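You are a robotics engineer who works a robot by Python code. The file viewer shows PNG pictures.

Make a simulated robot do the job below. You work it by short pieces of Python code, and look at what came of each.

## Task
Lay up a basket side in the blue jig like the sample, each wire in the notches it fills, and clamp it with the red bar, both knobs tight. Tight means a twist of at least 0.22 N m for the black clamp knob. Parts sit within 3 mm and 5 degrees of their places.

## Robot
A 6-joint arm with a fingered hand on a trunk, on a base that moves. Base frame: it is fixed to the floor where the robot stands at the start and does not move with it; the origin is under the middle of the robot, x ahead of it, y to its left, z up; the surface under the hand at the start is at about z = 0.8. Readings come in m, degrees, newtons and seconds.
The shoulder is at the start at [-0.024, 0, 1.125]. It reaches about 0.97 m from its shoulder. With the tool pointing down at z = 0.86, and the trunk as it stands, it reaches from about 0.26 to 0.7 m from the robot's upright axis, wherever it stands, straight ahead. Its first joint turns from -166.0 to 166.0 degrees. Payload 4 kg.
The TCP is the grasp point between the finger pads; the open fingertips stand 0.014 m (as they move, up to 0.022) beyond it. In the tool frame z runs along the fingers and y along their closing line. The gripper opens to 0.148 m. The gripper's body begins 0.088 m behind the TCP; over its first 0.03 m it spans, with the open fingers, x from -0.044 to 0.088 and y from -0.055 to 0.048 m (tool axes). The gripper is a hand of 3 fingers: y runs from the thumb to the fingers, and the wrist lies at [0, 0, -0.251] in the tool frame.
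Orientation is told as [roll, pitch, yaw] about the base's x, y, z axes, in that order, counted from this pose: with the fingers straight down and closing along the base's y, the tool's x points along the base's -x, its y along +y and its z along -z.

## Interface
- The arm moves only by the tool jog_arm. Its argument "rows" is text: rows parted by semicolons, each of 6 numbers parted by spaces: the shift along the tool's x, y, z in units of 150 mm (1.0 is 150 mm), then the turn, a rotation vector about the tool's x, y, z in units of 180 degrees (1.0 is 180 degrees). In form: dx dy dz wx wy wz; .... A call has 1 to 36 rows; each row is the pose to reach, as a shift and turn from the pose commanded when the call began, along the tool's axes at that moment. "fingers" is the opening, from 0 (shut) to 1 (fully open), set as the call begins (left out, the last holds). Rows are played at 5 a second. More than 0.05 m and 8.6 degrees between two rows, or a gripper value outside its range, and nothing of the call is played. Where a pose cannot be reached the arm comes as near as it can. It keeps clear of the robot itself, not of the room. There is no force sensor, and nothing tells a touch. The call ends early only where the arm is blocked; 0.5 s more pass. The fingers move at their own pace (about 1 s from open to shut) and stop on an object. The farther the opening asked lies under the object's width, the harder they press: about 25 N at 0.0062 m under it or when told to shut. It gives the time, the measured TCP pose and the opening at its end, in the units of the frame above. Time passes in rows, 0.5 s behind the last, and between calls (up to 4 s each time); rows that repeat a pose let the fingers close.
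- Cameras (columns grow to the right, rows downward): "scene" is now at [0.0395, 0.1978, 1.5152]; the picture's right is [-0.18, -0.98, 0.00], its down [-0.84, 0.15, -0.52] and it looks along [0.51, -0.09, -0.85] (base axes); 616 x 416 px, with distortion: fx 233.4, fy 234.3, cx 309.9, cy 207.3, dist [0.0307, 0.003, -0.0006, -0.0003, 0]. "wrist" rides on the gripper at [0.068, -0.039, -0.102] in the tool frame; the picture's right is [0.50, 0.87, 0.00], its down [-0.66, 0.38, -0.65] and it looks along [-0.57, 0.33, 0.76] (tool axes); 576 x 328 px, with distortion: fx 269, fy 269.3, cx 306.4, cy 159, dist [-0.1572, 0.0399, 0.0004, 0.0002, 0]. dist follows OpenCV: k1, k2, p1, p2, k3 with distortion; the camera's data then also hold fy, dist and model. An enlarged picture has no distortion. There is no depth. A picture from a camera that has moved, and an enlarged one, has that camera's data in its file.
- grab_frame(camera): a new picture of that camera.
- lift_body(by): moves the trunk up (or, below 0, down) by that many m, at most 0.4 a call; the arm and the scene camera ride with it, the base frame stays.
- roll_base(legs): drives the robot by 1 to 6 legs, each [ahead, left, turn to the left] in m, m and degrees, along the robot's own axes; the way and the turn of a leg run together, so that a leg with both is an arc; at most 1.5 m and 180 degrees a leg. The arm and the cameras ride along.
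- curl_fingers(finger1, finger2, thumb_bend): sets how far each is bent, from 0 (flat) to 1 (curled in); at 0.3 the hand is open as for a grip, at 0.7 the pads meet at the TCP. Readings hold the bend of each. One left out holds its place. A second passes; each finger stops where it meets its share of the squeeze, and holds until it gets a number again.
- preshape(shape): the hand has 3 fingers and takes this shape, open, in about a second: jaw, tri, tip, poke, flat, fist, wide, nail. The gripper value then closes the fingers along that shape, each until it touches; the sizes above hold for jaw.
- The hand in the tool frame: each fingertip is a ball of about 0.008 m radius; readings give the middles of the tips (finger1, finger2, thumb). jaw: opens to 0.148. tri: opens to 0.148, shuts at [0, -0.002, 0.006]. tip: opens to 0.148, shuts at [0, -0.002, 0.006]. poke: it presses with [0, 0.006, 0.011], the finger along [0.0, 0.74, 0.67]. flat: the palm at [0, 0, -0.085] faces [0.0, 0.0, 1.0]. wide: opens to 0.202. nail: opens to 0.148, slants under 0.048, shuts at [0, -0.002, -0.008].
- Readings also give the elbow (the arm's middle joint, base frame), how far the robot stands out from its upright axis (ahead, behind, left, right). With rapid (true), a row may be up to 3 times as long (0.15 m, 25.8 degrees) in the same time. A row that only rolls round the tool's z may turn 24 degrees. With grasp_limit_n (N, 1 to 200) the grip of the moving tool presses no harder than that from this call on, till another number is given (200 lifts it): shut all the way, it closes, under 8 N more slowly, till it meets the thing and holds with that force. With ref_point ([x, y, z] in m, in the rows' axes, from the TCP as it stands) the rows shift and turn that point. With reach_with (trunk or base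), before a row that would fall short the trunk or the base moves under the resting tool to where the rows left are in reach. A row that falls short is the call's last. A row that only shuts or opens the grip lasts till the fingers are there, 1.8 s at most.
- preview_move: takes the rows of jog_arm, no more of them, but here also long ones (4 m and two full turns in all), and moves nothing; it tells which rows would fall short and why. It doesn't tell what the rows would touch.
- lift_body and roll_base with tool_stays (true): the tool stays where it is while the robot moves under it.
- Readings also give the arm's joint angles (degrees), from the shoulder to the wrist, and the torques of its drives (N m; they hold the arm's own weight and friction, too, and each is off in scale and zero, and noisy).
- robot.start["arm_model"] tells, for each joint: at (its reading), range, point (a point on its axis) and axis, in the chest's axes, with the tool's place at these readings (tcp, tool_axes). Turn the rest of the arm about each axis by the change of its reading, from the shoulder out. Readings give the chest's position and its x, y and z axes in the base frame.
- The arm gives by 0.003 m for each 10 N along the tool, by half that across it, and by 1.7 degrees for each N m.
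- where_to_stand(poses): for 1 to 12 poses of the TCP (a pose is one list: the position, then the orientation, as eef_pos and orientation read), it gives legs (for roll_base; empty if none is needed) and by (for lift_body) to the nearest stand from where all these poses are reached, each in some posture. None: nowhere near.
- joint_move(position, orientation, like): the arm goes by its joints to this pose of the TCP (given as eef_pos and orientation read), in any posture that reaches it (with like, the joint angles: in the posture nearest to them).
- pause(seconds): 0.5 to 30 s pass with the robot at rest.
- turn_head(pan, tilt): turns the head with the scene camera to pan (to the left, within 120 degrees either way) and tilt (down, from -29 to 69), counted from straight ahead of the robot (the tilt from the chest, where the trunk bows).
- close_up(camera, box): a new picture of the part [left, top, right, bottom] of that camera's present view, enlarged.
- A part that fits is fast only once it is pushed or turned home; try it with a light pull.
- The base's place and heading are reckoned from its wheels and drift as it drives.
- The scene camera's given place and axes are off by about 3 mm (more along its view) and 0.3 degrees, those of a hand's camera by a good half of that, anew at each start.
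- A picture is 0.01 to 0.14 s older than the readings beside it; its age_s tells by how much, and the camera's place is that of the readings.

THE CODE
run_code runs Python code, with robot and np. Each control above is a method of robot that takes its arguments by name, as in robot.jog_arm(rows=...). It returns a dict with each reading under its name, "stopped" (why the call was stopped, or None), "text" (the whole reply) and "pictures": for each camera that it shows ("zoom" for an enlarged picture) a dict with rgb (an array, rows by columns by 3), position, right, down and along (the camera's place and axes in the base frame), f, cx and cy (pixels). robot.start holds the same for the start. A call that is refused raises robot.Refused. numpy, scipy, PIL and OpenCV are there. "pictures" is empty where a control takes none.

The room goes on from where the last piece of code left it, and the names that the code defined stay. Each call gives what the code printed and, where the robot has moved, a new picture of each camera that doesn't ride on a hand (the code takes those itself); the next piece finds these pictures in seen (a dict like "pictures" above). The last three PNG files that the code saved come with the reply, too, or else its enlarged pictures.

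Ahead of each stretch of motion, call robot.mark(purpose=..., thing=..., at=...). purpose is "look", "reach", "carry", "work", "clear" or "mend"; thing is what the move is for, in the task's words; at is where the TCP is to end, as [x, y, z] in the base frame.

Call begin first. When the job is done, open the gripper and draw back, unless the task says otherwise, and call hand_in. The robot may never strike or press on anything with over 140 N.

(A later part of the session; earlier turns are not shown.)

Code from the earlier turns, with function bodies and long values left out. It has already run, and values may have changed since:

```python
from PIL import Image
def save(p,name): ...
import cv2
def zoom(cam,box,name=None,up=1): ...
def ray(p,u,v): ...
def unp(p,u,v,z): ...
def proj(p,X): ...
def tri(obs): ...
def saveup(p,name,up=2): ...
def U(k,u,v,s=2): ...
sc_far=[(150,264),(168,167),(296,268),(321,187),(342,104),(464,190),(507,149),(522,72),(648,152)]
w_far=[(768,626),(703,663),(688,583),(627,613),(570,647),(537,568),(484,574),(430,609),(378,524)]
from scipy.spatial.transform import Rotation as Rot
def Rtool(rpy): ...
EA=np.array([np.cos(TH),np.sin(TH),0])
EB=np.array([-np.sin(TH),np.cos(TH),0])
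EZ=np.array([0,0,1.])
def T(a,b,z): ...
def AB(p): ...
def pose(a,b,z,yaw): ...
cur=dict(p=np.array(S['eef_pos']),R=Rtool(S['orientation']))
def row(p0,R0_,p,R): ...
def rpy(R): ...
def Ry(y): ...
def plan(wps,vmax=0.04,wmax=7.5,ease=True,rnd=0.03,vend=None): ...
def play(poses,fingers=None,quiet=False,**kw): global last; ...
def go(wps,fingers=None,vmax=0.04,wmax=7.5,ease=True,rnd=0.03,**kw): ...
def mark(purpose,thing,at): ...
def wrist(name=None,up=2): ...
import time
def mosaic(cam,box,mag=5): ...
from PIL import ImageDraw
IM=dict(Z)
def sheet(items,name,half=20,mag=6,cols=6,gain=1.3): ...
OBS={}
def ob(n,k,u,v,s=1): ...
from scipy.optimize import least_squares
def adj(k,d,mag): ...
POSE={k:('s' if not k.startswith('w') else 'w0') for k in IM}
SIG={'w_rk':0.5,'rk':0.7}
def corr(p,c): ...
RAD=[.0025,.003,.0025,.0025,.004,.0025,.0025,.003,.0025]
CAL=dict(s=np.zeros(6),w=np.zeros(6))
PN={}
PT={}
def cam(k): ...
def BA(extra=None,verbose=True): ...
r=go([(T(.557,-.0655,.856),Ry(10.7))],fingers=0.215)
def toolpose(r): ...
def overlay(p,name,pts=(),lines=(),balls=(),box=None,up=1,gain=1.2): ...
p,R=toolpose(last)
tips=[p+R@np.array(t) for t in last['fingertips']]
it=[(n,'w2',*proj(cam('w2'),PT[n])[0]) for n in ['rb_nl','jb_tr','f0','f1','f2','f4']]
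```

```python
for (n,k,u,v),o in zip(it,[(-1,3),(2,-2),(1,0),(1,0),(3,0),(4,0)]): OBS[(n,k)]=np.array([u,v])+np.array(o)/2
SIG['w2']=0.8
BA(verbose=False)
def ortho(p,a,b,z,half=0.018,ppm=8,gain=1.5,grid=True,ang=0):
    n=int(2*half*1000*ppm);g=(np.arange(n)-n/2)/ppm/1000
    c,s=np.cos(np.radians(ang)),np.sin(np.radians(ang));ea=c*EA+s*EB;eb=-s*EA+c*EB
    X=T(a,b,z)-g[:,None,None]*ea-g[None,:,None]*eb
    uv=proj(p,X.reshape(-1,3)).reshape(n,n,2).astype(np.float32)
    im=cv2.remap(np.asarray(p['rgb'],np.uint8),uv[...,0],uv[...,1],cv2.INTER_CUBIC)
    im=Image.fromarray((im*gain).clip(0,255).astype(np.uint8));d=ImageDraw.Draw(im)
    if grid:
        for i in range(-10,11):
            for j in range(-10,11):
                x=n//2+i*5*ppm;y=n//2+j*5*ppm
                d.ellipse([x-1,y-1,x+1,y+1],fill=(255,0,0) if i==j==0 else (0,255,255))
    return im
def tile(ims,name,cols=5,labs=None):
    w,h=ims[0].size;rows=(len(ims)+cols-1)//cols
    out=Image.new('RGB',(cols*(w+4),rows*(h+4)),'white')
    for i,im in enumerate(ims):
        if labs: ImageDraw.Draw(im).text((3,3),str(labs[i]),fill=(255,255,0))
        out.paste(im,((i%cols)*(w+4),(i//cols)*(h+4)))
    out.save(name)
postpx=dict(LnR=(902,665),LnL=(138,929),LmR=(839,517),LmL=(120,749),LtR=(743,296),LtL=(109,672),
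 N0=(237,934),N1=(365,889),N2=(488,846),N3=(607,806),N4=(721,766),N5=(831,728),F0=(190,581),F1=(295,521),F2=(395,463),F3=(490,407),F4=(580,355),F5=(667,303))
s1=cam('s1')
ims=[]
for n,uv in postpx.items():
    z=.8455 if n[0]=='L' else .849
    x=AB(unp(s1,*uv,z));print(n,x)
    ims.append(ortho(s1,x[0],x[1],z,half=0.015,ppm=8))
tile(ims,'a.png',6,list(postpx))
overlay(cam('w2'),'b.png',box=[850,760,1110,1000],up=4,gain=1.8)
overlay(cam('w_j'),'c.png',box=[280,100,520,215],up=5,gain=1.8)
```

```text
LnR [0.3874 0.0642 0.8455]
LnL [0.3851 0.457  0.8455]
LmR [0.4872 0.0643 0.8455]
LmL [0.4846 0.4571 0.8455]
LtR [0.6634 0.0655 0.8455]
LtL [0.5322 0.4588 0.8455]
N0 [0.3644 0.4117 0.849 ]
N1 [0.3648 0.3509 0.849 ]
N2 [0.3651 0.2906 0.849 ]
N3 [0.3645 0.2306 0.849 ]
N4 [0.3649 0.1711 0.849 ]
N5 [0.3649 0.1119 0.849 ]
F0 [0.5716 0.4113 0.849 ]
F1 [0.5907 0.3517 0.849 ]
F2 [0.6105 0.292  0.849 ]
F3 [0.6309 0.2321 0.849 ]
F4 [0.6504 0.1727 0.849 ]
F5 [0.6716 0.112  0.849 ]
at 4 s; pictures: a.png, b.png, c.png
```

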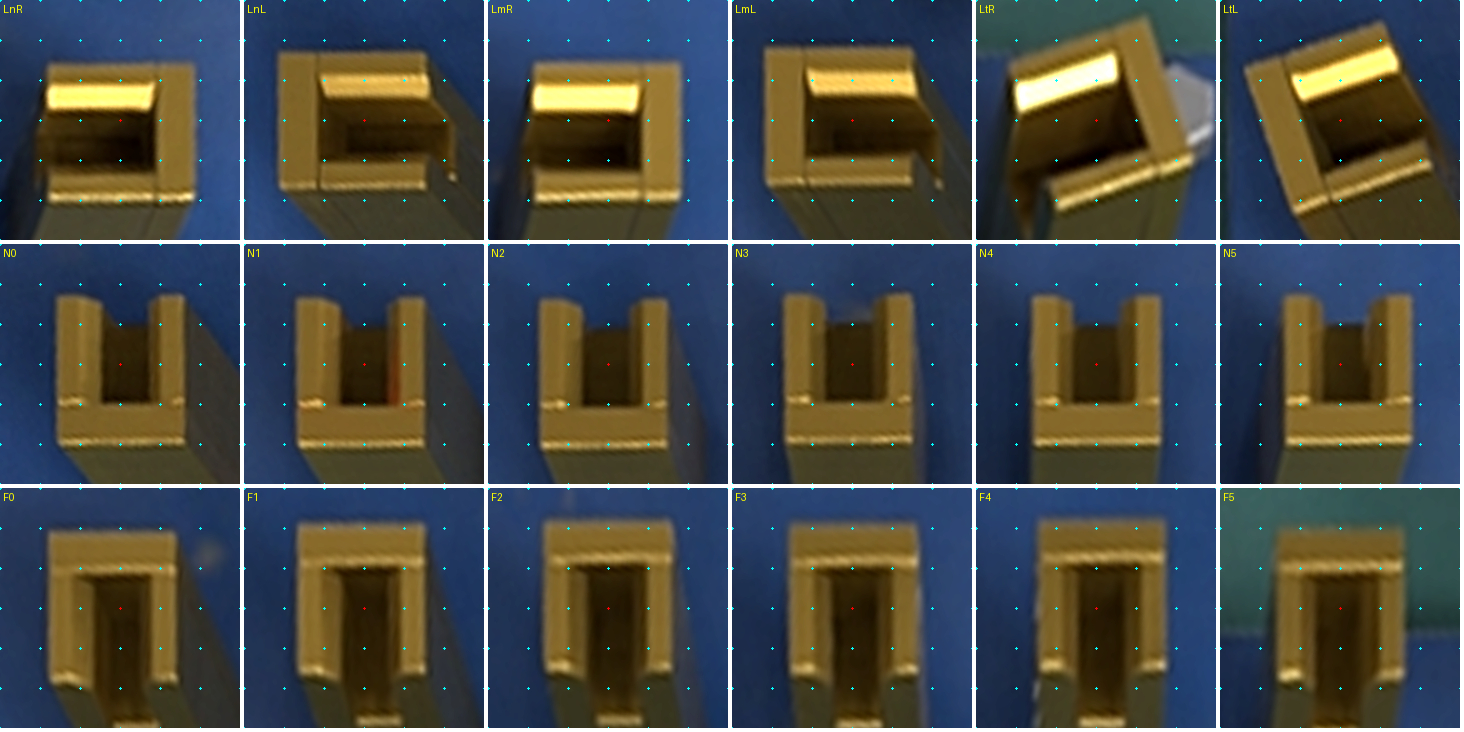

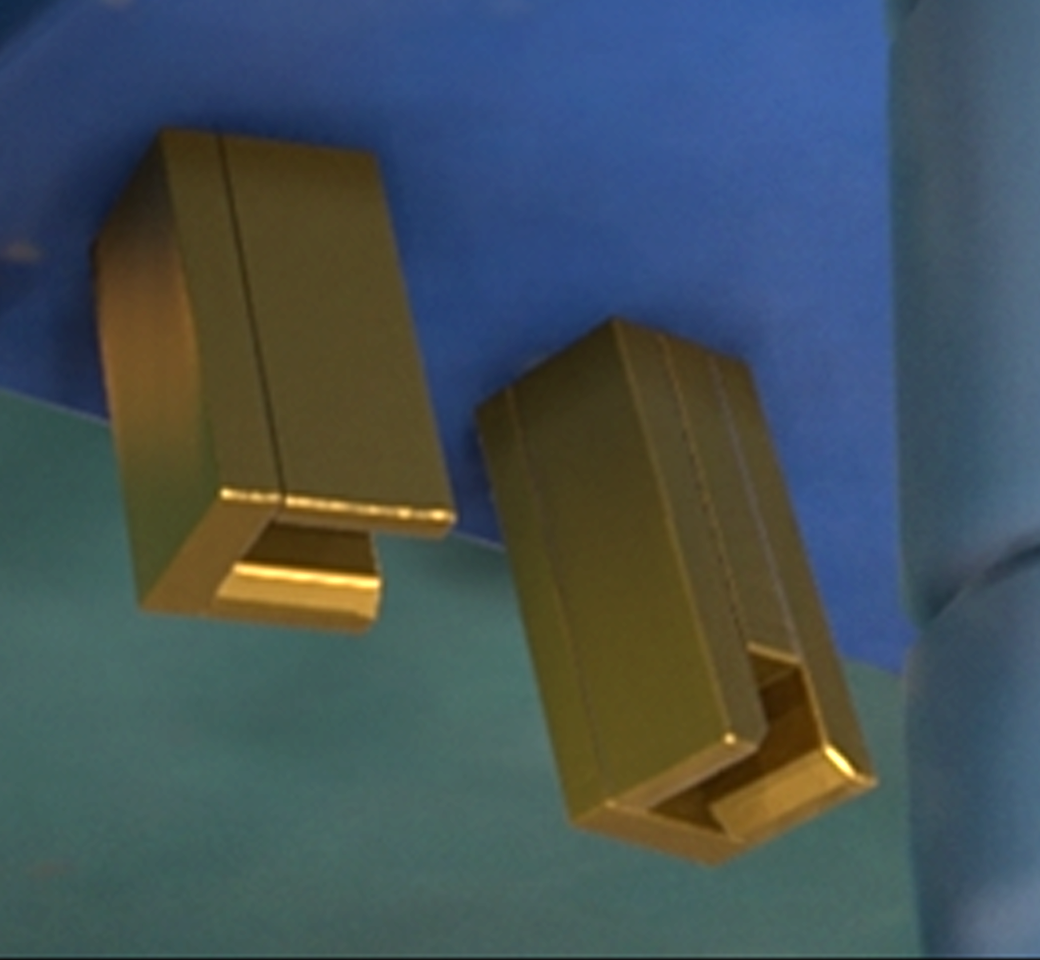

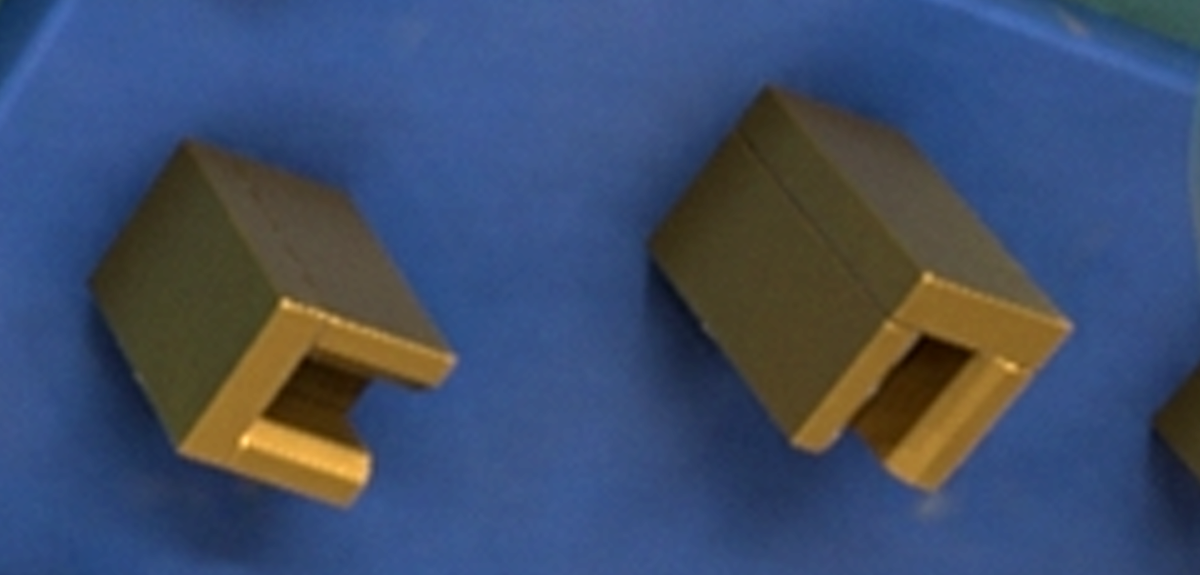

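```python
names=list(postpx)
rect=dict(N0=(57,184,296,442),N1=(297,424,298,444),N2=(540,667,299,445),N3=(785,912,295,440),N4=(1033,1160,296,441),N5=(1284,1411,295,440),
F0=(49,176,532,678),F1=(298,425,523,670),F2=(545,672,520,666),F3=(790,917,523,668),F4=(1039,1165,519,665),F5=(1277,1403,531,677),
LnR=(47,194,64,198),LnL=(279,427,52,186),LmR=(533,681,63,197),LmL=(765,913,47,182))
cor={n:dict(fl=(x0,y0),fr=(x1,y0),nr=(x1,y1),nl=(x0,y1)) for n,(x0,x1,y0,y1) in rect.items()}
cor['LtR']=dict(fl=(1007,62),fr=(1146,16),nr=(1193,159),nl=(1055,207))
cor['LtL']=dict(fl=(1245,67),fr=(1384,22),nr=(1431,164),nl=(1294,213))
for n,c in cor.items():
    i=names.index(n);z=.8455 if n[0]=='L' else .849
    x=AB(unp(s1,*postpx[n],z))
    for m,(u,v) in c.items():
        X=T(x[0]-(v-(i//6)*244-120)/8000,x[1]-(u-(i%6)*244-120)/8000,z)
        OBS[(n+'.'+m,'s1')]=proj(s1,X)[0];PT[n+'.'+m]=X
for n,uv in {'LtR.nr':(222,492),'LtR.nl':(455,518),'LtR.fr':(140,607),'LtR.fl':(368,630),'F5.nr':(729,740),'F5.nl':(876,781),'F5.fr':(574,822),'F5.fl':(712,863)}.items(): OBS[(n,'w2')]=np.array(uv)/4+[850,760]
for n,uv in {'LnR.nr':(285,299),'LnR.nl':(456,358),'LnR.fr':(181,451),'LnR.fl':(348,505),'N5.nr':(927,274),'N5.nl':(1072,325),'N5.fr':(796,443),'N5.fl':(930,491)}.items(): OBS[(n,'w_j')]=np.array(uv)/5+[280,100]
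CN=['fl','fr','nr','nl']
def extra(r,same):
    same([PT[n+'.'+m][2] for n in names if n[0] in 'NF' for m in CN])
    same([PT[n+'.'+m][2] for n in names if n[:2] in ('Ln','Lm') for m in CN])
    same([PT[n+'.'+m][2] for n in names if n[:2]=='Lt' for m in CN])
t0=time.time();BA(extra,verbose=False);print(time.time()-t0)
f6=lambda c:np.r_[c[:3]*1e3,np.degrees(c[3:6])].round(2)
print(f6(CAL['s']),f6(CAL['w']),{g:f6(v) for g,v in PN.items()})
def report():
    C={n:np.mean([PT[n+'.'+m] for m in CN],0) for n in names}
    for n in names: print(n,AB(C[n]),np.round([np.linalg.norm(PT[n+'.fl']-PT[n+'.fr'])*1e3,np.linalg.norm(PT[n+'.fl']-PT[n+'.nl'])*1e3],1))
    for a,b in [('LnR','LnL'),('LmR','LmL'),('LtR','LtL')]+[('N%d'%i,'F%d'%i) for i in range(6)]:
        d=C[b]-C[a];print(a,b,'mid',AB((C[a]+C[b])/2),'len',round(np.linalg.norm(d),4),'ang',round(np.degrees(np.arctan2(d[1],d[0])),2))
    for i in range(9):
        d=PT['f%d'%i]-PT['n%d'%i];print('wire',i,AB((PT['f%d'%i]+PT['n%d'%i])/2),round(np.linalg.norm(d),4),round(np.degrees(np.arctan2(d[1],d[0])),2))
    return C
C=report()
c=cam('w2');X=PT['F5.nr']
# slot floor and plate height from the near face of F5
def onplane(p,u,v,X0,n):
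    o,d=ray(p,u,v);return o+d*((X0-o)@n)/(d@n)
for uv in [(750,646),(801,661),(615,320),(749,362)]: print(AB(onplane(c,*(np.array(uv)/4+[850,760]),X,EA)))
```

```text
4.388322353363037
[ 0.66  0.32  2.91 -0.24 -0.18 -0.12] [-0.06 -0.02 -1.    0.03  0.08  0.05] {'w0': array([ 0.07, -0.04, -0.03,  0.05,  0.05, -0.01]), 'w1': array([ 0.  ,  0.06,  0.11, -0.02, -0.03,  0.  ]), 'w2': array([-0.07, -0.02, -0.09, -0.02, -0.  ,  0.01])}
LnR [0.387  0.0638 0.8435] [18.2 16.7]
LnL [0.3863 0.4593 0.8435] [18.6 16.8]
LmR [0.4873 0.0641 0.8435] [18.6 16.8]
LmL [0.4866 0.4597 0.8435] [18.6 16.9]
LtR [0.6668 0.0646 0.8431] [18.5 18.6]
LtL [0.5344 0.4601 0.8431] [18.3 19.3]
N0 [0.3641 0.4119 0.8484] [15.9 18.3]
N1 [0.3642 0.3516 0.8484] [15.9 18.3]
N2 [0.3644 0.2914 0.8484] [15.9 18.3]
N3 [0.3644 0.2312 0.8484] [15.9 18.2]
N4 [0.3647 0.1711 0.8484] [15.9 18.2]
N5 [0.3648 0.111  0.8484] [15.4 18.4]
F0 [0.5726 0.4126 0.8484] [15.9 18.3]
F1 [0.5928 0.3524 0.8484] [15.9 18.4]
F2 [0.6131 0.2921 0.8484] [15.9 18.3]
F3 [0.6332 0.2321 0.8484] [15.9 18.2]
F4 [0.6532 0.172  0.8484] [15.8 18.3]
F5 [0.6731 0.1119 0.8484] [15.5 18.3]
LnR LnL mid [0.3866 0.2616 0.8435] len 0.3955 ang 100.7
LmR LmL mid [0.487  0.2619 0.8435] len 0.3956 ang 100.7
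LtR LtL mid [0.6006 0.2624 0.8431] len 0.417 ang 119.1
N0 F0 mid [0.4684 0.4123 0.8484] len 0.2086 ang 10.78
N1 F1 mid [0.4785 0.352  0.8484] len 0.2286 ang 10.78
N2 F2 mid [0.4887 0.2918 0.8484] len 0.2487 ang 10.77
N3 F3 mid [0.4988 0.2316 0.8484] len 0.2688 ang 10.79
N4 F4 mid [0.5089 0.1715 0.8484] len 0.2885 ang 10.79
N5 F5 mid [0.5189 0.1115 0.8484] len 0.3083 ang 10.77
wire 0 [ 0.5572 -0.0337  0.8256] 0.2726 10.76
wire 1 [ 0.5575 -0.0697  0.8261] 0.3998 10.74
wire 2 [ 0.5571 -0.1057  0.8256] 0.2123 10.74
wire 3 [ 0.5572 -0.1418  0.8256] 0.3123 10.8
wire 4 [ 0.5577 -0.1778  0.8271] 0.4217 10.75
wire 5 [ 0.5573 -0.2136  0.8256] 0.2526 10.77
wire 6 [ 0.5574 -0.2494  0.8256] 0.2919 10.8
wire 7 [ 0.5573 -0.2855  0.8261] 0.3982 10.77
wire 8 [ 0.5573 -0.3209  0.8256] 0.2319 10.82
[0.6641 0.1095 0.84  ]
[0.6641 0.1151 0.8399]
[0.6641 0.1041 0.8132]
[0.6641 0.1198 0.8127]
at 4 s; pictures: none, as the robot has not moved
```

```python
YAW=10.75
r=go([(T(.5573,-.066,.8295),Ry(YAW))],vmax=0.015)
def hold(n): return [(cur['p'].copy(),cur['R'].copy())]*n
r=play(hold(2),fingers=0,grasp_limit_n=15)
print(r['fingertips'],r['bend'])
IM['w3']=mosaic('wrist',[170,0,440,290],3);POSE['w3']='w3'
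p,R=toolpose(last);tips=[p+R@np.array(t) for t in last['fingertips']]
overlay(cam('w3'),'a.png',pts=[PT['f1'],PT['rb_nl'],PT['f0']],balls=[(t,.008) for t in tips],lines=[[PT['n1']*.7+PT['f1']*.3,PT['f1']]],up=1.1)
IM['s3']=zoom('scene',[295,125,385,230]);POSE['s3']='s'
overlay(cam('s3'),'b.png',pts=[PT['f1'],PT['n1']],up=2)
```

```text
t 4.9 n 4 stop None abz [ 0.5575 -0.066   0.83  ] ori [-0.1, -0.1, 10.8] err mm [0.2 0.  0.5] deg [-0.08 -0.12  0.05] open 0.0305 tq [-1.0, -18.97, 0.16, -4.5, -0.12, -0.23, 0.14]
t 6.6 n 2 stop None abz [ 0.5575 -0.066   0.8299] ori [-0.1, -0.1, 10.8] err mm [0.2 0.  0.4] deg [-0.08 -0.12  0.05] open 0.0047 tq [-0.62, -18.83, 0.13, -4.97, -0.08, -0.13, 0.11]
[[0.0061, 0.0036, 0.0054], [-0.005, 0.004, 0.0059], [0.0007, -0.0121, 0.0062]] [0.71, 0.71, 0.68]
at 7 s; pictures: scene, a.png, b.png
```

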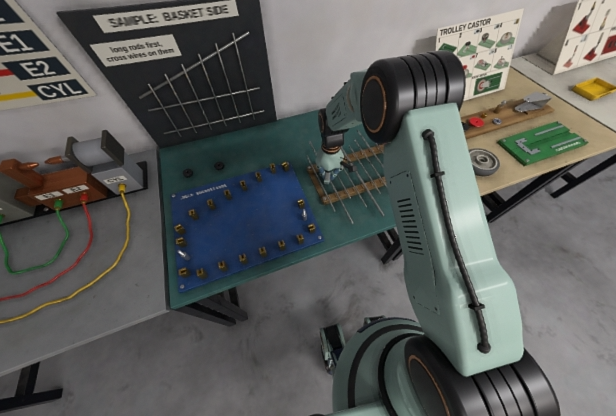

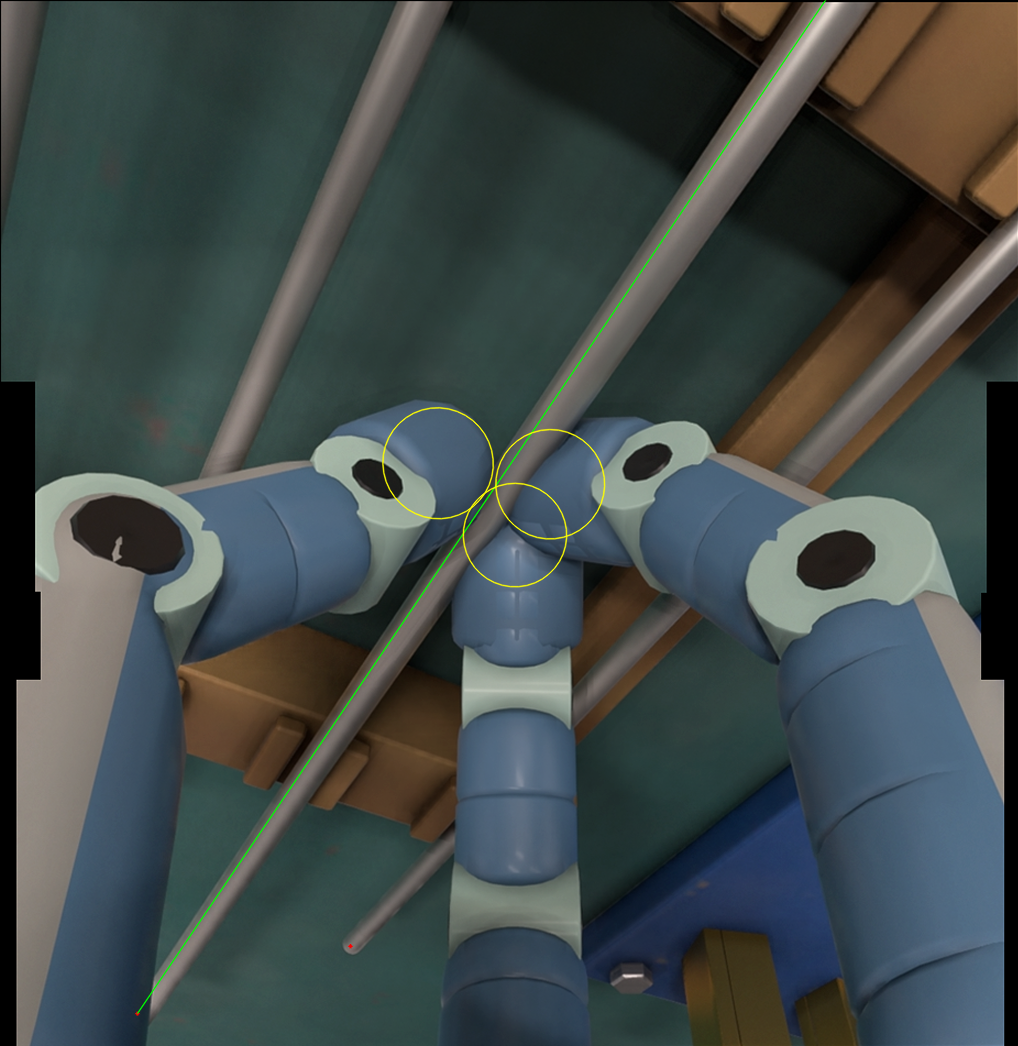

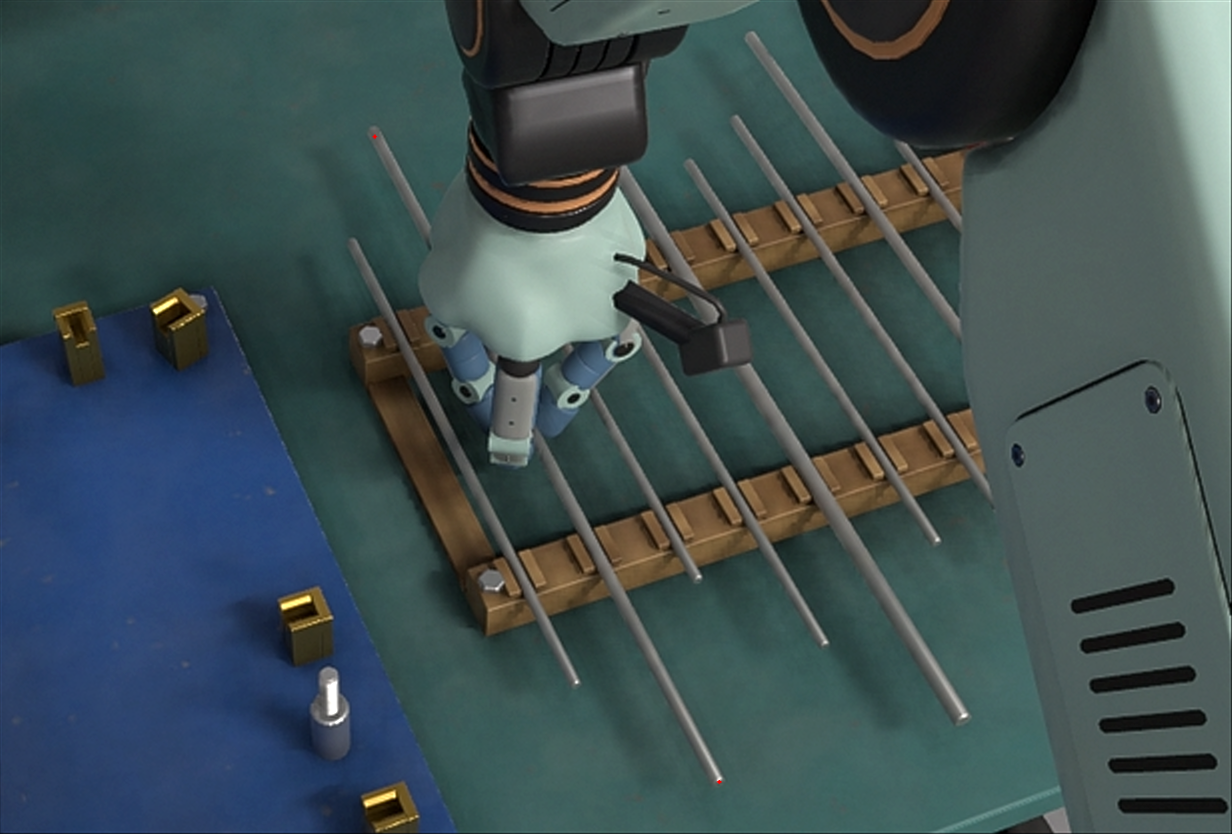

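```python
print(robot.preview_move(rows='; '.join([row(cur['p'],cur['R'],T(.6,.1,.9),Ry(60)),row(cur['p'],cur['R'],T(.6,.262,.9),Ry(119.1)),row(cur['p'],cur['R'],T(.597,.262,.838),Ry(119.1))]))['text'][:400])
mark('carry','long rod',T(.49,.2619,.838))
r=go([(T(.5573,-.066,.905),Ry(YAW)),(T(.49,.2619,.905),Ry(YAW-90)),(T(.49,.2619,.862),Ry(YAW-90))],vmax=0.035,wmax=6.5,rnd=0.04)
print(r['fingertips'],r['joint angles'])
IM['w4']=mosaic('wrist',[100,0,576,328],3);POSE['w4']='w4'
saveup(IM['w4'],'a.png',0.85)
```

```text
every row is in reach
fingertips at the last pose, as now bent (base frame): [[0.537, 0.362, 0.833], [0.533, 0.371, 0.833], [0.549, 0.374, 0.832]]
t 11.0 n 20 stop None abz [0.4912 0.2608 0.8622] ori [-0.2, 0.0, -79.1] err mm [ 1.2 -1.1  0.2] deg [-0.04  0.2   0.15] open 0.0025 tq [-2.01, -18.75, 0.16, -4.78, 0.12, -0.19, 0.05]
[[0.0046, 0.001, 0.0039], [-0.0051, 0.0019, 0.0051], [0.0002, -0.0066, 0.0041]] [-37.3, 43.8, 0.0, 86.8, -6.6, 43.7, 31.0]
at 11 s; pictures: scene, a.png
```

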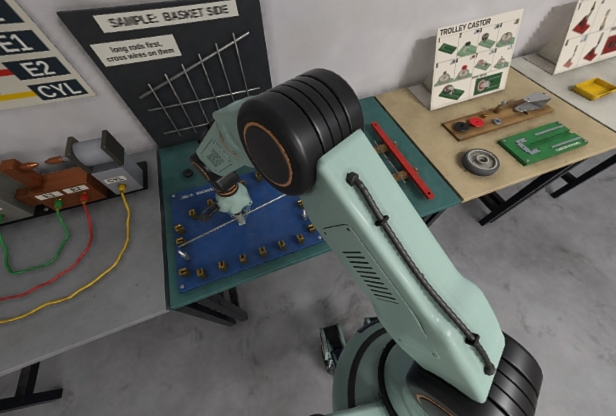

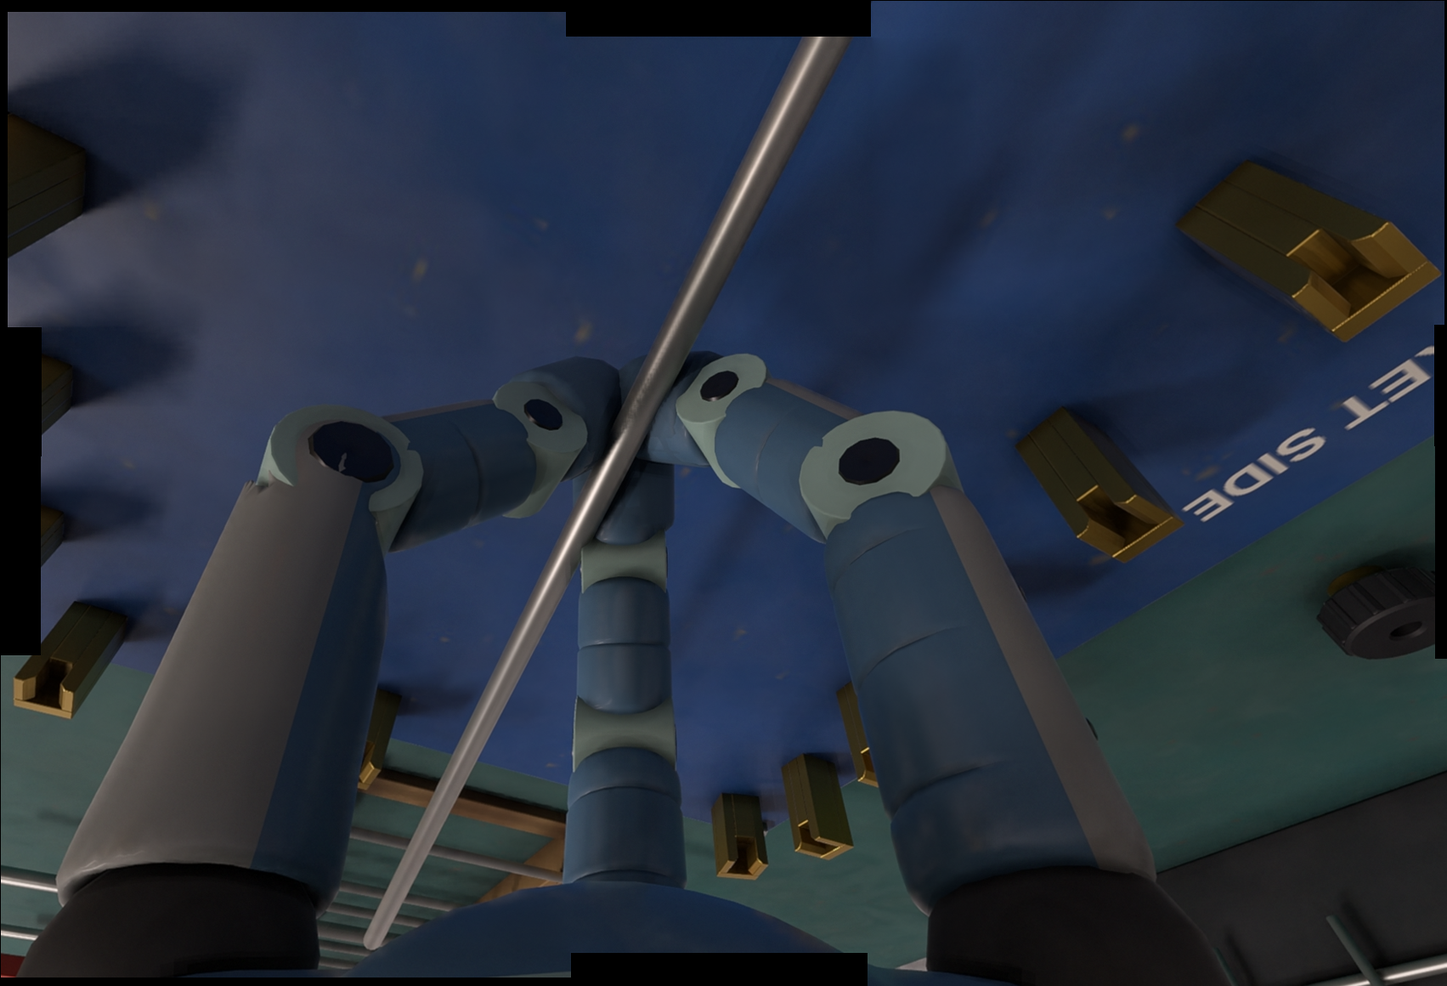

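```python
IM['s4']=mosaic('scene',[165,165,330,290],6);POSE['s4']='s'
saveup(IM['s4'],'a.png',1.4)
print(IM['s4']['position'],IM['s1']['position'],IM['s4']['along'],IM['s1']['along'])
```

```text
[0.0396 0.1979 1.5152] [0.0394 0.1978 1.5153] [ 0.5134 -0.0931 -0.8531] [ 0.5135 -0.093  -0.853 ]
at 11 s; pictures: a.png
```

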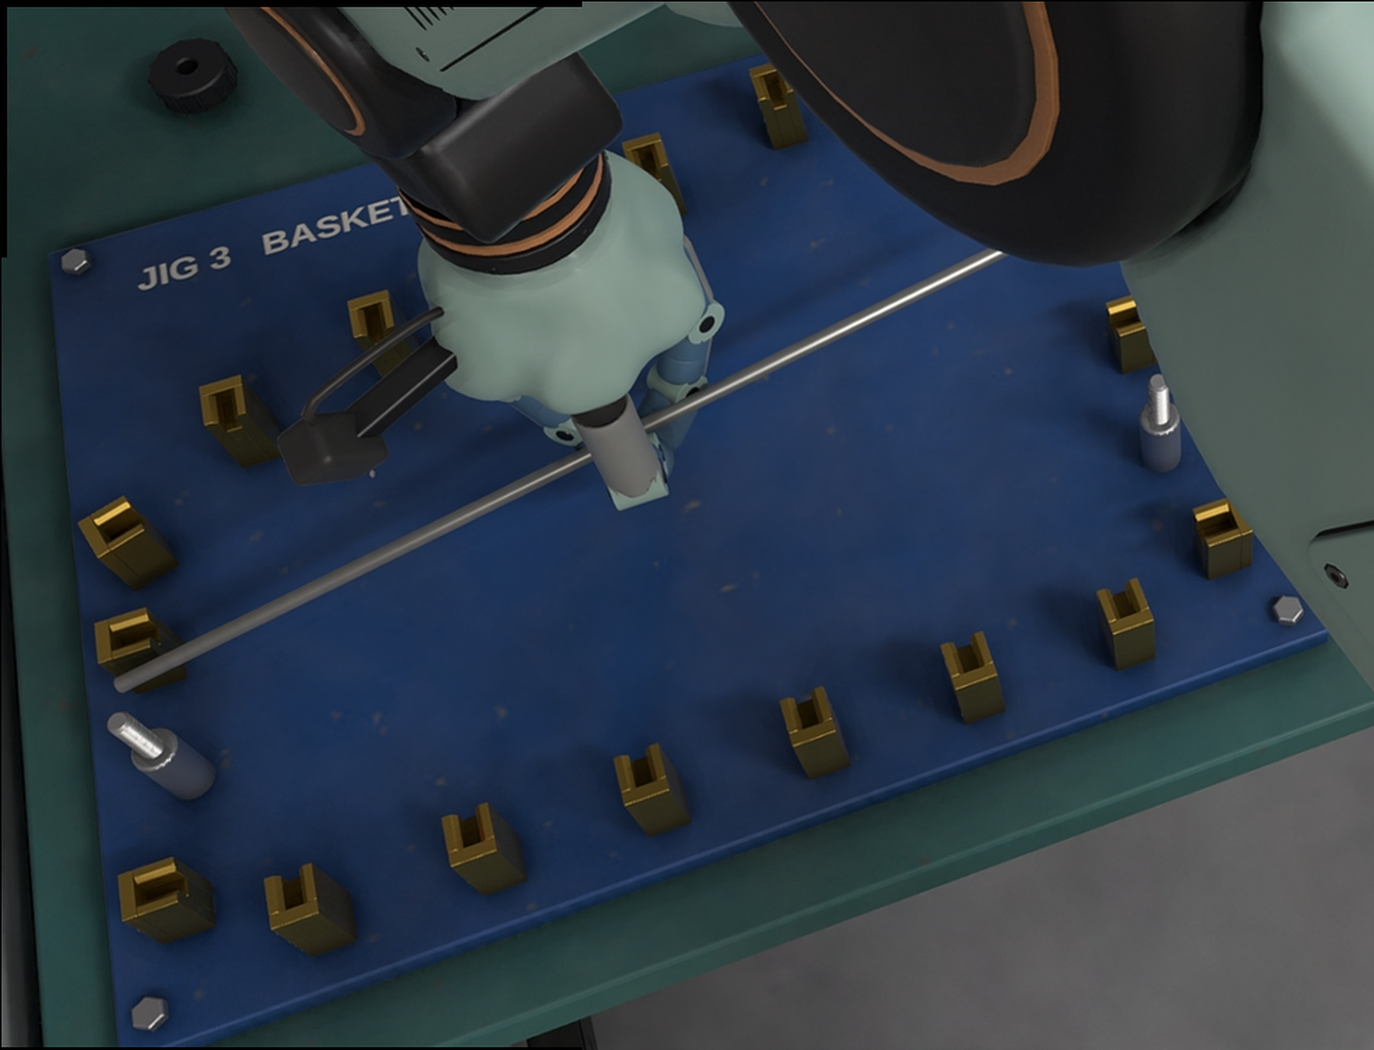

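```python
c=cam('w4')
vis=['F1.fl','F1.fr','F1.nr','F1.nl','F2.fl','F2.fr','F2.nr','F2.nl','F5.fl','F5.fr','F5.nr','F5.nl','LtR.fl','LtR.fr','LtR.nr','LtR.nl','LnR.fl','LnR.fr','LnR.nr','LnR.nl','k1']
it=[(n,'w4',*proj(c,PT[n])[0]) for n in vis]
sheet(it,'a.png',half=24,mag=5,gain=2.2)
```

```text
at 11 s; pictures: a.png
```

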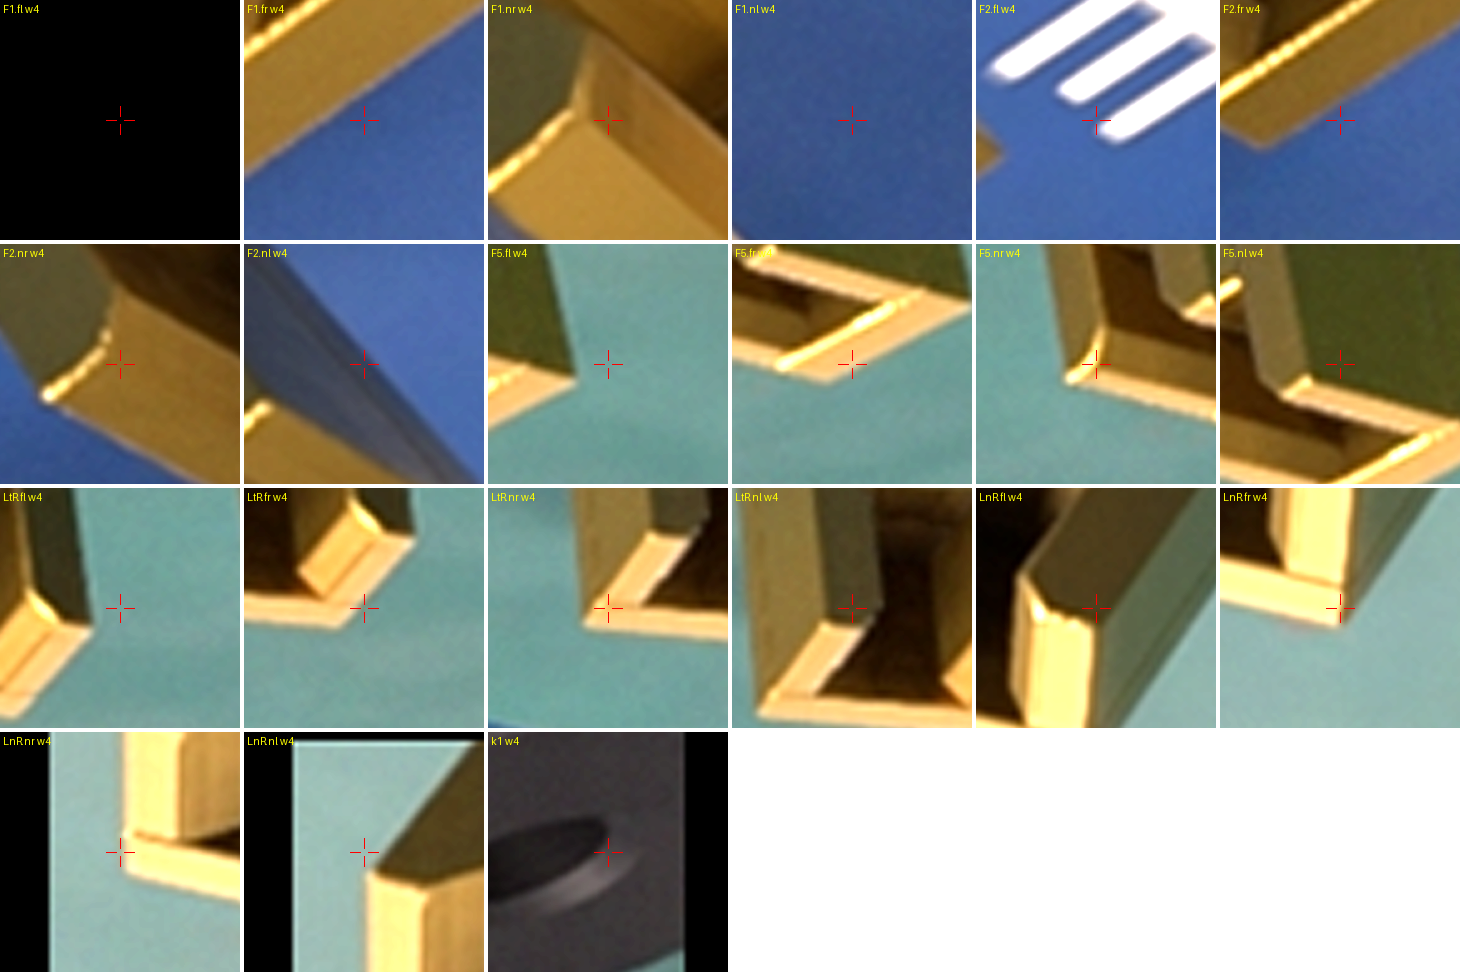

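```python
def addsheet(it,pos,half,mag,cols=6):
    s=2*half*mag+4
    for i,(n,k,u,v) in enumerate(it):
        if n in pos:
            x,y=pos[n];OBS[(n,k)]=np.array([u+(x-(i%cols)*s-half*mag)/mag,v+(y-(i//cols)*s-half*mag)/mag])
addsheet(it,{'F2.fl':(1005,154),'F2.fr':(1263,151),'F2.nr':(42,398),'F2.nl':(269,403),'F5.fl':(578,382),'F5.fr':(829,382),'F5.nr':(1066,381),'F5.nl':(1310,380),
 'LtR.fl':(94,628),'LtR.fr':(341,628),'LtR.nr':(583,626),'LtR.nl':(823,624),'LnR.fl':(1093,623),'LnR.fr':(1342,627),'LnR.nr':(123,871),'LnR.nl':(369,873),'k1':(554,864)},24,5)
for n,uv in {'F1.fr':(1344,340),'F1.nr':(1293,297),'F1.nl':(1389,223)}.items(): ob(n,'w4',*uv,.85)
SIG['w4']=1.0
BA(extra,verbose=False)
print(f6(CAL['s']),f6(CAL['w']),{g:f6(v) for g,v in PN.items()})
C=report()
def resid(k): return {n:np.round(proj(cam(k),PT[n])[0]-uv,1).tolist() for (n,kk),uv in OBS.items() if kk==k}
for k in ['w4','w2','w1','w_j']: print(k,resid(k))
```

```text
[ 1.41  1.68  1.89 -0.19 -0.1  -0.16] [-0.01 -0.73 -3.08  0.11 -0.    0.02] {'w0': array([ 0.04,  0.  ,  0.01,  0.01,  0.05, -0.03]), 'w1': array([ 0.07,  0.06,  0.16, -0.03, -0.02, -0.01]), 'w2': array([-0.13, -0.12, -0.12, -0.02,  0.  ,  0.01]), 'w4': array([ 0.02,  0.03, -0.08,  0.05, -0.03,  0.03])}
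LnR [0.3853 0.0626 0.844 ] [18.3 16.6]
LnL [0.3844 0.4577 0.844 ] [18.5 16.8]
LmR [0.4856 0.0628 0.844 ] [18.6 16.8]
LmL [0.4846 0.4581 0.844 ] [18.5 16.9]
LtR [0.6649 0.0632 0.8439] [18.5 18.7]
LtL [0.5322 0.4584 0.8439] [18.3 19.3]
N0 [0.3622 0.4104 0.849 ] [15.9 18.3]
N1 [0.3624 0.3502 0.849 ] [15.9 18.3]
N2 [0.3626 0.29   0.849 ] [15.9 18.3]
N3 [0.3626 0.2299 0.849 ] [15.9 18.1]
N4 [0.3629 0.1698 0.849 ] [15.9 18.1]
N5 [0.3631 0.1098 0.849 ] [15.4 18.4]
F0 [0.5706 0.411  0.849 ] [15.9 18.3]
F1 [0.5908 0.3508 0.849 ] [15.8 18.2]
F2 [0.611  0.2908 0.849 ] [15.8 18.3]
F3 [0.6313 0.2307 0.849 ] [15.9 18.2]
F4 [0.6514 0.1707 0.849 ] [15.8 18.3]
F5 [0.6714 0.1106 0.849 ] [15.4 18.3]
LnR LnL mid [0.3848 0.2602 0.844 ] len 0.3951 ang 100.74
LmR LmL mid [0.4851 0.2604 0.844 ] len 0.3953 ang 100.75
LtR LtL mid [0.5986 0.2608 0.8439] len 0.4169 ang 119.16
N0 F0 mid [0.4664 0.4107 0.849 ] len 0.2084 ang 10.77
N1 F1 mid [0.4766 0.3505 0.849 ] len 0.2285 ang 10.76
N2 F2 mid [0.4868 0.2904 0.849 ] len 0.2484 ang 10.77
N3 F3 mid [0.497  0.2303 0.849 ] len 0.2687 ang 10.78
N4 F4 mid [0.5071 0.1702 0.849 ] len 0.2885 ang 10.78
N5 F5 mid [0.5172 0.1102 0.849 ] len 0.3083 ang 10.76
wire 0 [ 0.5554 -0.0351  0.8265] 0.2726 10.74
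wire 1 [ 0.5558 -0.071   0.827 ] 0.3998 10.73
wire 2 [ 0.5554 -0.107   0.8265] 0.2124 10.73
wire 3 [ 0.5555 -0.1431  0.8265] 0.3123 10.79
wire 4 [ 0.556  -0.1792  0.828 ] 0.4218 10.73
wire 5 [ 0.5557 -0.215   0.8265] 0.2526 10.74
wire 6 [ 0.5558 -0.2509  0.8265] 0.292 10.77
wire 7 [ 0.5558 -0.287   0.827 ] 0.3985 10.76
wire 8 [ 0.5557 -0.3225  0.8265] 0.232 10.76
w4 {'F2.fl': [0.1, 0.2], 'F2.fr': [-0.0, 0.1], 'F2.nr': [-0.0, 0.1], 'F2.nl': [0.2, 0.1], 'F5.fl': [-0.1, -0.2], 'F5.fr': [-0.5, -0.4], 'F5.nr': [0.1, -0.1], 'F5.nl': [-0.0, 0.1], 'LtR.fl': [-0.1, -0.3], 'LtR.fr': [-0.2, -0.4], 'LtR.nr': [0.1, -0.1], 'LtR.nl': [0.4, 0.4], 'LnR.fl': [0.2, 0.6], 'LnR.fr': [-0.2, -0.2], 'LnR.nr': [0.0, -0.1], 'LnR.nl': [-0.2, -0.1], 'k1': [-0.3, 0.4], 'F1.fr': [0.2, 0.4], 'F1.nr': [-0.1, -0.2], 'F1.nl': [0.1, -0.4]}
w2 {'rb_nl': [-0.1, -0.2], 'jb_tr': [-0.4, 0.2], 'f0': [0.1, -0.1], 'f1': [0.3, -0.2], 'f2': [-0.1, -0.0], 'f4': [-0.1, -0.1], 'LtR.nr': [-0.0, -0.0], 'LtR.nl': [0.2, -0.3], 'LtR.fr': [-0.1, 0.5], 'LtR.fl': [-0.2, 0.4], 'F5.nr': [0.1, -0.5], 'F5.nl': [0.2, 0.0], 'F5.fr': [-0.2, 0.3], 'F5.fl': [0.2, 0.2]}
w1 {'jb_tr': [0.4, -0.2], 'rb_nl': [0.4, 0.4], 'rb_fl': [-0.0, 0.0], 'sR': [-0.2, -0.2], 'k1': [-0.2, 0.0], 'f0': [-0.3, 0.1], 'f1': [-0.0, 0.1], 'f2': [0.1, -0.1], 'f3': [0.0, -0.1], 'f4': [0.1, -0.2], 'f5': [0.0, -0.1], 'f6': [-0.0, -0.0], 'f8': [-0.1, 0.2]}
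w_j {'jb_br': [0.1, -0.6], 'sR': [0.6, 0.9], 'rb_nl': [-0.9, 0.0], 'n1': [-0.1, -0.2], 'n0': [0.3, 0.1], 'LnR.nr': [-0.1, -0.0], 'LnR.nl': [0.0, 0.2], 'LnR.fr': [-0.5, -0.0], 'LnR.fl': [0.1, 0.0], 'N5.nr': [-0.2, -0.0], 'N5.nl': [0.0, 0.2], 'N5.fr': [-0.5, -0.4], 'N5.fl': [0.2, -0.0]}
at 11 s; pictures: none, as the robot has not moved
```

```python
from scipy.ndimage import map_coordinates,gaussian_filter,gaussian_filter1d
_ch={}
def chroma(p):
    key=id(p['rgb'])
    if key not in _ch:
        im=gaussian_filter(np.asarray(p['rgb'],np.float32),(0.7,0.7,0));s=im.sum(2)+25
        _ch[key]=(p['rgb'],np.stack([(im[...,0]-im[...,2])/s,(im[...,1]-im[...,0])/s,0.02*np.log(s)],2),np.asarray(p['rgb']).sum(2)>0)
    return _ch[key][1:]
def rays(p,uv):
    uv=np.atleast_2d(uv);d=np.array(p['along'])+((uv[:,0]-p['cx'])/p['f'])[:,None]*p['right']+((uv[:,1]-p['cy'])/p['f'])[:,None]*p['down']
    return d/np.linalg.norm(d,axis=1)[:,None]
def sdist(p,uv,A,u):
    d=rays(p,uv);n=np.cross(d,u);n/=np.linalg.norm(n,axis=1)[:,None]
    return n@(A-p['position'])
def edges(p,A,B,rad,search=3,N=160,thr=0.012):
    ch,ok=chroma(p);u=(B-A)/np.linalg.norm(B-A);out=[]
    for t in np.linspace(0.015,0.985,N):
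        X=A+(B-A)*t
        dep=(X-p['position'])@p['along']
        if dep<0.03: continue
        n=np.cross(X-p['position'],u);n/=np.linalg.norm(n)
        e=proj(p,np.array([X+n*rad,X-n*rad,X+u*1e-3,X]));tn=e[2]-e[3];tn/=np.linalg.norm(tn);nn=np.array([-tn[1],tn[0]])
        if nn@(e[0]-e[1])<0: nn=-nn
        w=(e[0]-e[1])@nn
        for sg,c in ((1,e[0]),(-1,e[1])):
            s=np.arange(-min(search,w*.45)-1,search+1.01,0.25);pts=c+sg*s[:,None]*nn
            if pts.min()<3 or pts[:,0].max()>ch.shape[1]-4 or pts[:,1].max()>ch.shape[0]-4 or not ok[pts[:,1].astype(int),pts[:,0].astype(int)].all(): continue
            pr=np.mean([[map_coordinates(ch[...,j],(pts+k*tn).T[::-1],order=1) for j in range(3)] for k in (-1.5,0,1.5)],0)
            g=np.linalg.norm(gaussian_filter1d(pr,2,axis=1,order=1),axis=0)*4
            i=np.argmax(g)
            if 2<i<len(s)-3 and g[i]>thr and np.abs(pr[:2,0]).max()<0.09:
                out.append((*pts[i],sg,np.linalg.norm(X-p['position'])/p['f']))
    return np.array(out).reshape(-1,4)
def fitwire(views,A,B,rad,L,ends=(),mids=(),prior=None,searches=(6,3,2),freerad=False,verbose=True):
    """views: cams; ends: (cam,0/1,u,v); mids: (cam,u,v) points on the axis"""
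    c0=(A+B)/2;u0=(B-A)/np.linalg.norm(B-A);e1=np.cross(EZ,u0);e1/=np.linalg.norm(e1);e2=np.cross(u0,e1)
    def un(x):
        u=u0+x[3]*e1+x[4]*e2;u/=np.linalg.norm(u);c=c0+x[:3];return c-u*L/2,c+u*L/2,u
    x=np.zeros(6);E=[]
    def res(x,usemid):
        a,b,u=un(x);r=[x[:3]/0.05,x[3:5]/0.5,[x[5]/(1e-3 if freerad else 1e-5)]]
        if prior is not None: r.append([(x[:3]@u0)/prior])
        for p,i,uu,vv in ends: r.append((proj(p,(a,b)[i])[0]-[uu,vv])/0.3)
        if usemid:
            for p,uu,vv in mids: r.append(sdist(p,[uu,vv],a,u)/0.0003)
        for p,e in E:
            if len(e): r.append((np.abs(sdist(p,e[:,:2],a,u))-rad-x[5])/e[:,3]/1.0)
        return np.concatenate(r)
    if len(mids): x=least_squares(res,x,args=(True,),x_scale=.001).x
    for s in searches:
        a,b,u=un(x);E=[(p,edges(p,a,b,rad+x[5],s)) for p in views]
        x=least_squares(res,x,args=(False,),x_scale=.001,loss='cauchy').x
    a,b,u=un(x)
    if verbose:
        for p,e in E:
            if len(e):
                rr=(np.abs(sdist(p,e[:,:2],a,u))-rad-x[5])/e[:,3];print('  edges',len(e),'med',np.median(rr).round(2),'mad',np.median(np.abs(rr)).round(2),end=';')
        print('  rad',round(rad+x[5],5));desc(a,b)
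    return a,b
def desc(a,b):
    u=(b-a)/np.linalg.norm(b-a);print('  A',AB(a),'B',AB(b),'mid',AB((a+b)/2),'yaw',round(np.degrees(np.arctan2(u[1],u[0])),2),'pitch',round(np.degrees(np.arcsin(u[2])),2))
def intool(a,b,r=None):
    p,R=toolpose(r or last);a2,b2=R.T@(a-p),R.T@(b-p);print('  in tool',a2,b2,'mid',(a2+b2)/2);return a2,b2
def sil(p,a,b,rad):
    u=(b-a)/np.linalg.norm(b-a);Ls=[]
    ts=[t for t in np.linspace(0,1,40) if (a+(b-a)*t-p['position'])@p['along']>0.03]
    n=np.cross(a-p['position'],u);n/=np.linalg.norm(n)
    return [[a+(b-a)*t+s*rad*n for t in ts] for s in (1,-1)]
cw,cs=cam('w4'),cam('s4')
f=lambda u,v,s:((u+.5)/s-.5,(v+.5)/s-.5)
A,B=fitwire([cw,cs],T(.487,.46,.865),T(.487,.06,.865),.003,.399,ends=[(cs,0,*f(118,686,1.4)),(cw,1,*f(371,944,.85))],
   mids=[(cw,*f(826,40,.85)),(cw,*f(700,292,.85)),(cs,*f(590,455,1.4)),(cs,*f(1000,256,1.4))],freerad=True)
intool(A,B)
overlay(cw,'a.png',pts=[A,B],lines=sil(cw,A,B,.003),box=[300,0,1100,1160],up=0.9)
overlay(cs,'b.png',pts=[A,B],lines=sil(cs,A,B,.003),box=[40,140,800,560],up=1.9)
```

```text
edges 200 med 0.21 mad 0.41;  edges 275 med 0.0 mad 0.01;  rad 0.00308
  A [0.4654 0.462  0.8421] B [0.5075 0.0686 0.8941] mid [0.4865 0.2653 0.8681] yaw -73.29 pitch 7.49
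  in tool [ 0.2013 -0.0246  0.0202] [-0.1923  0.0152 -0.032 ] mid [ 0.0045 -0.0047 -0.0059]
at 11 s; pictures: a.png, b.png
```

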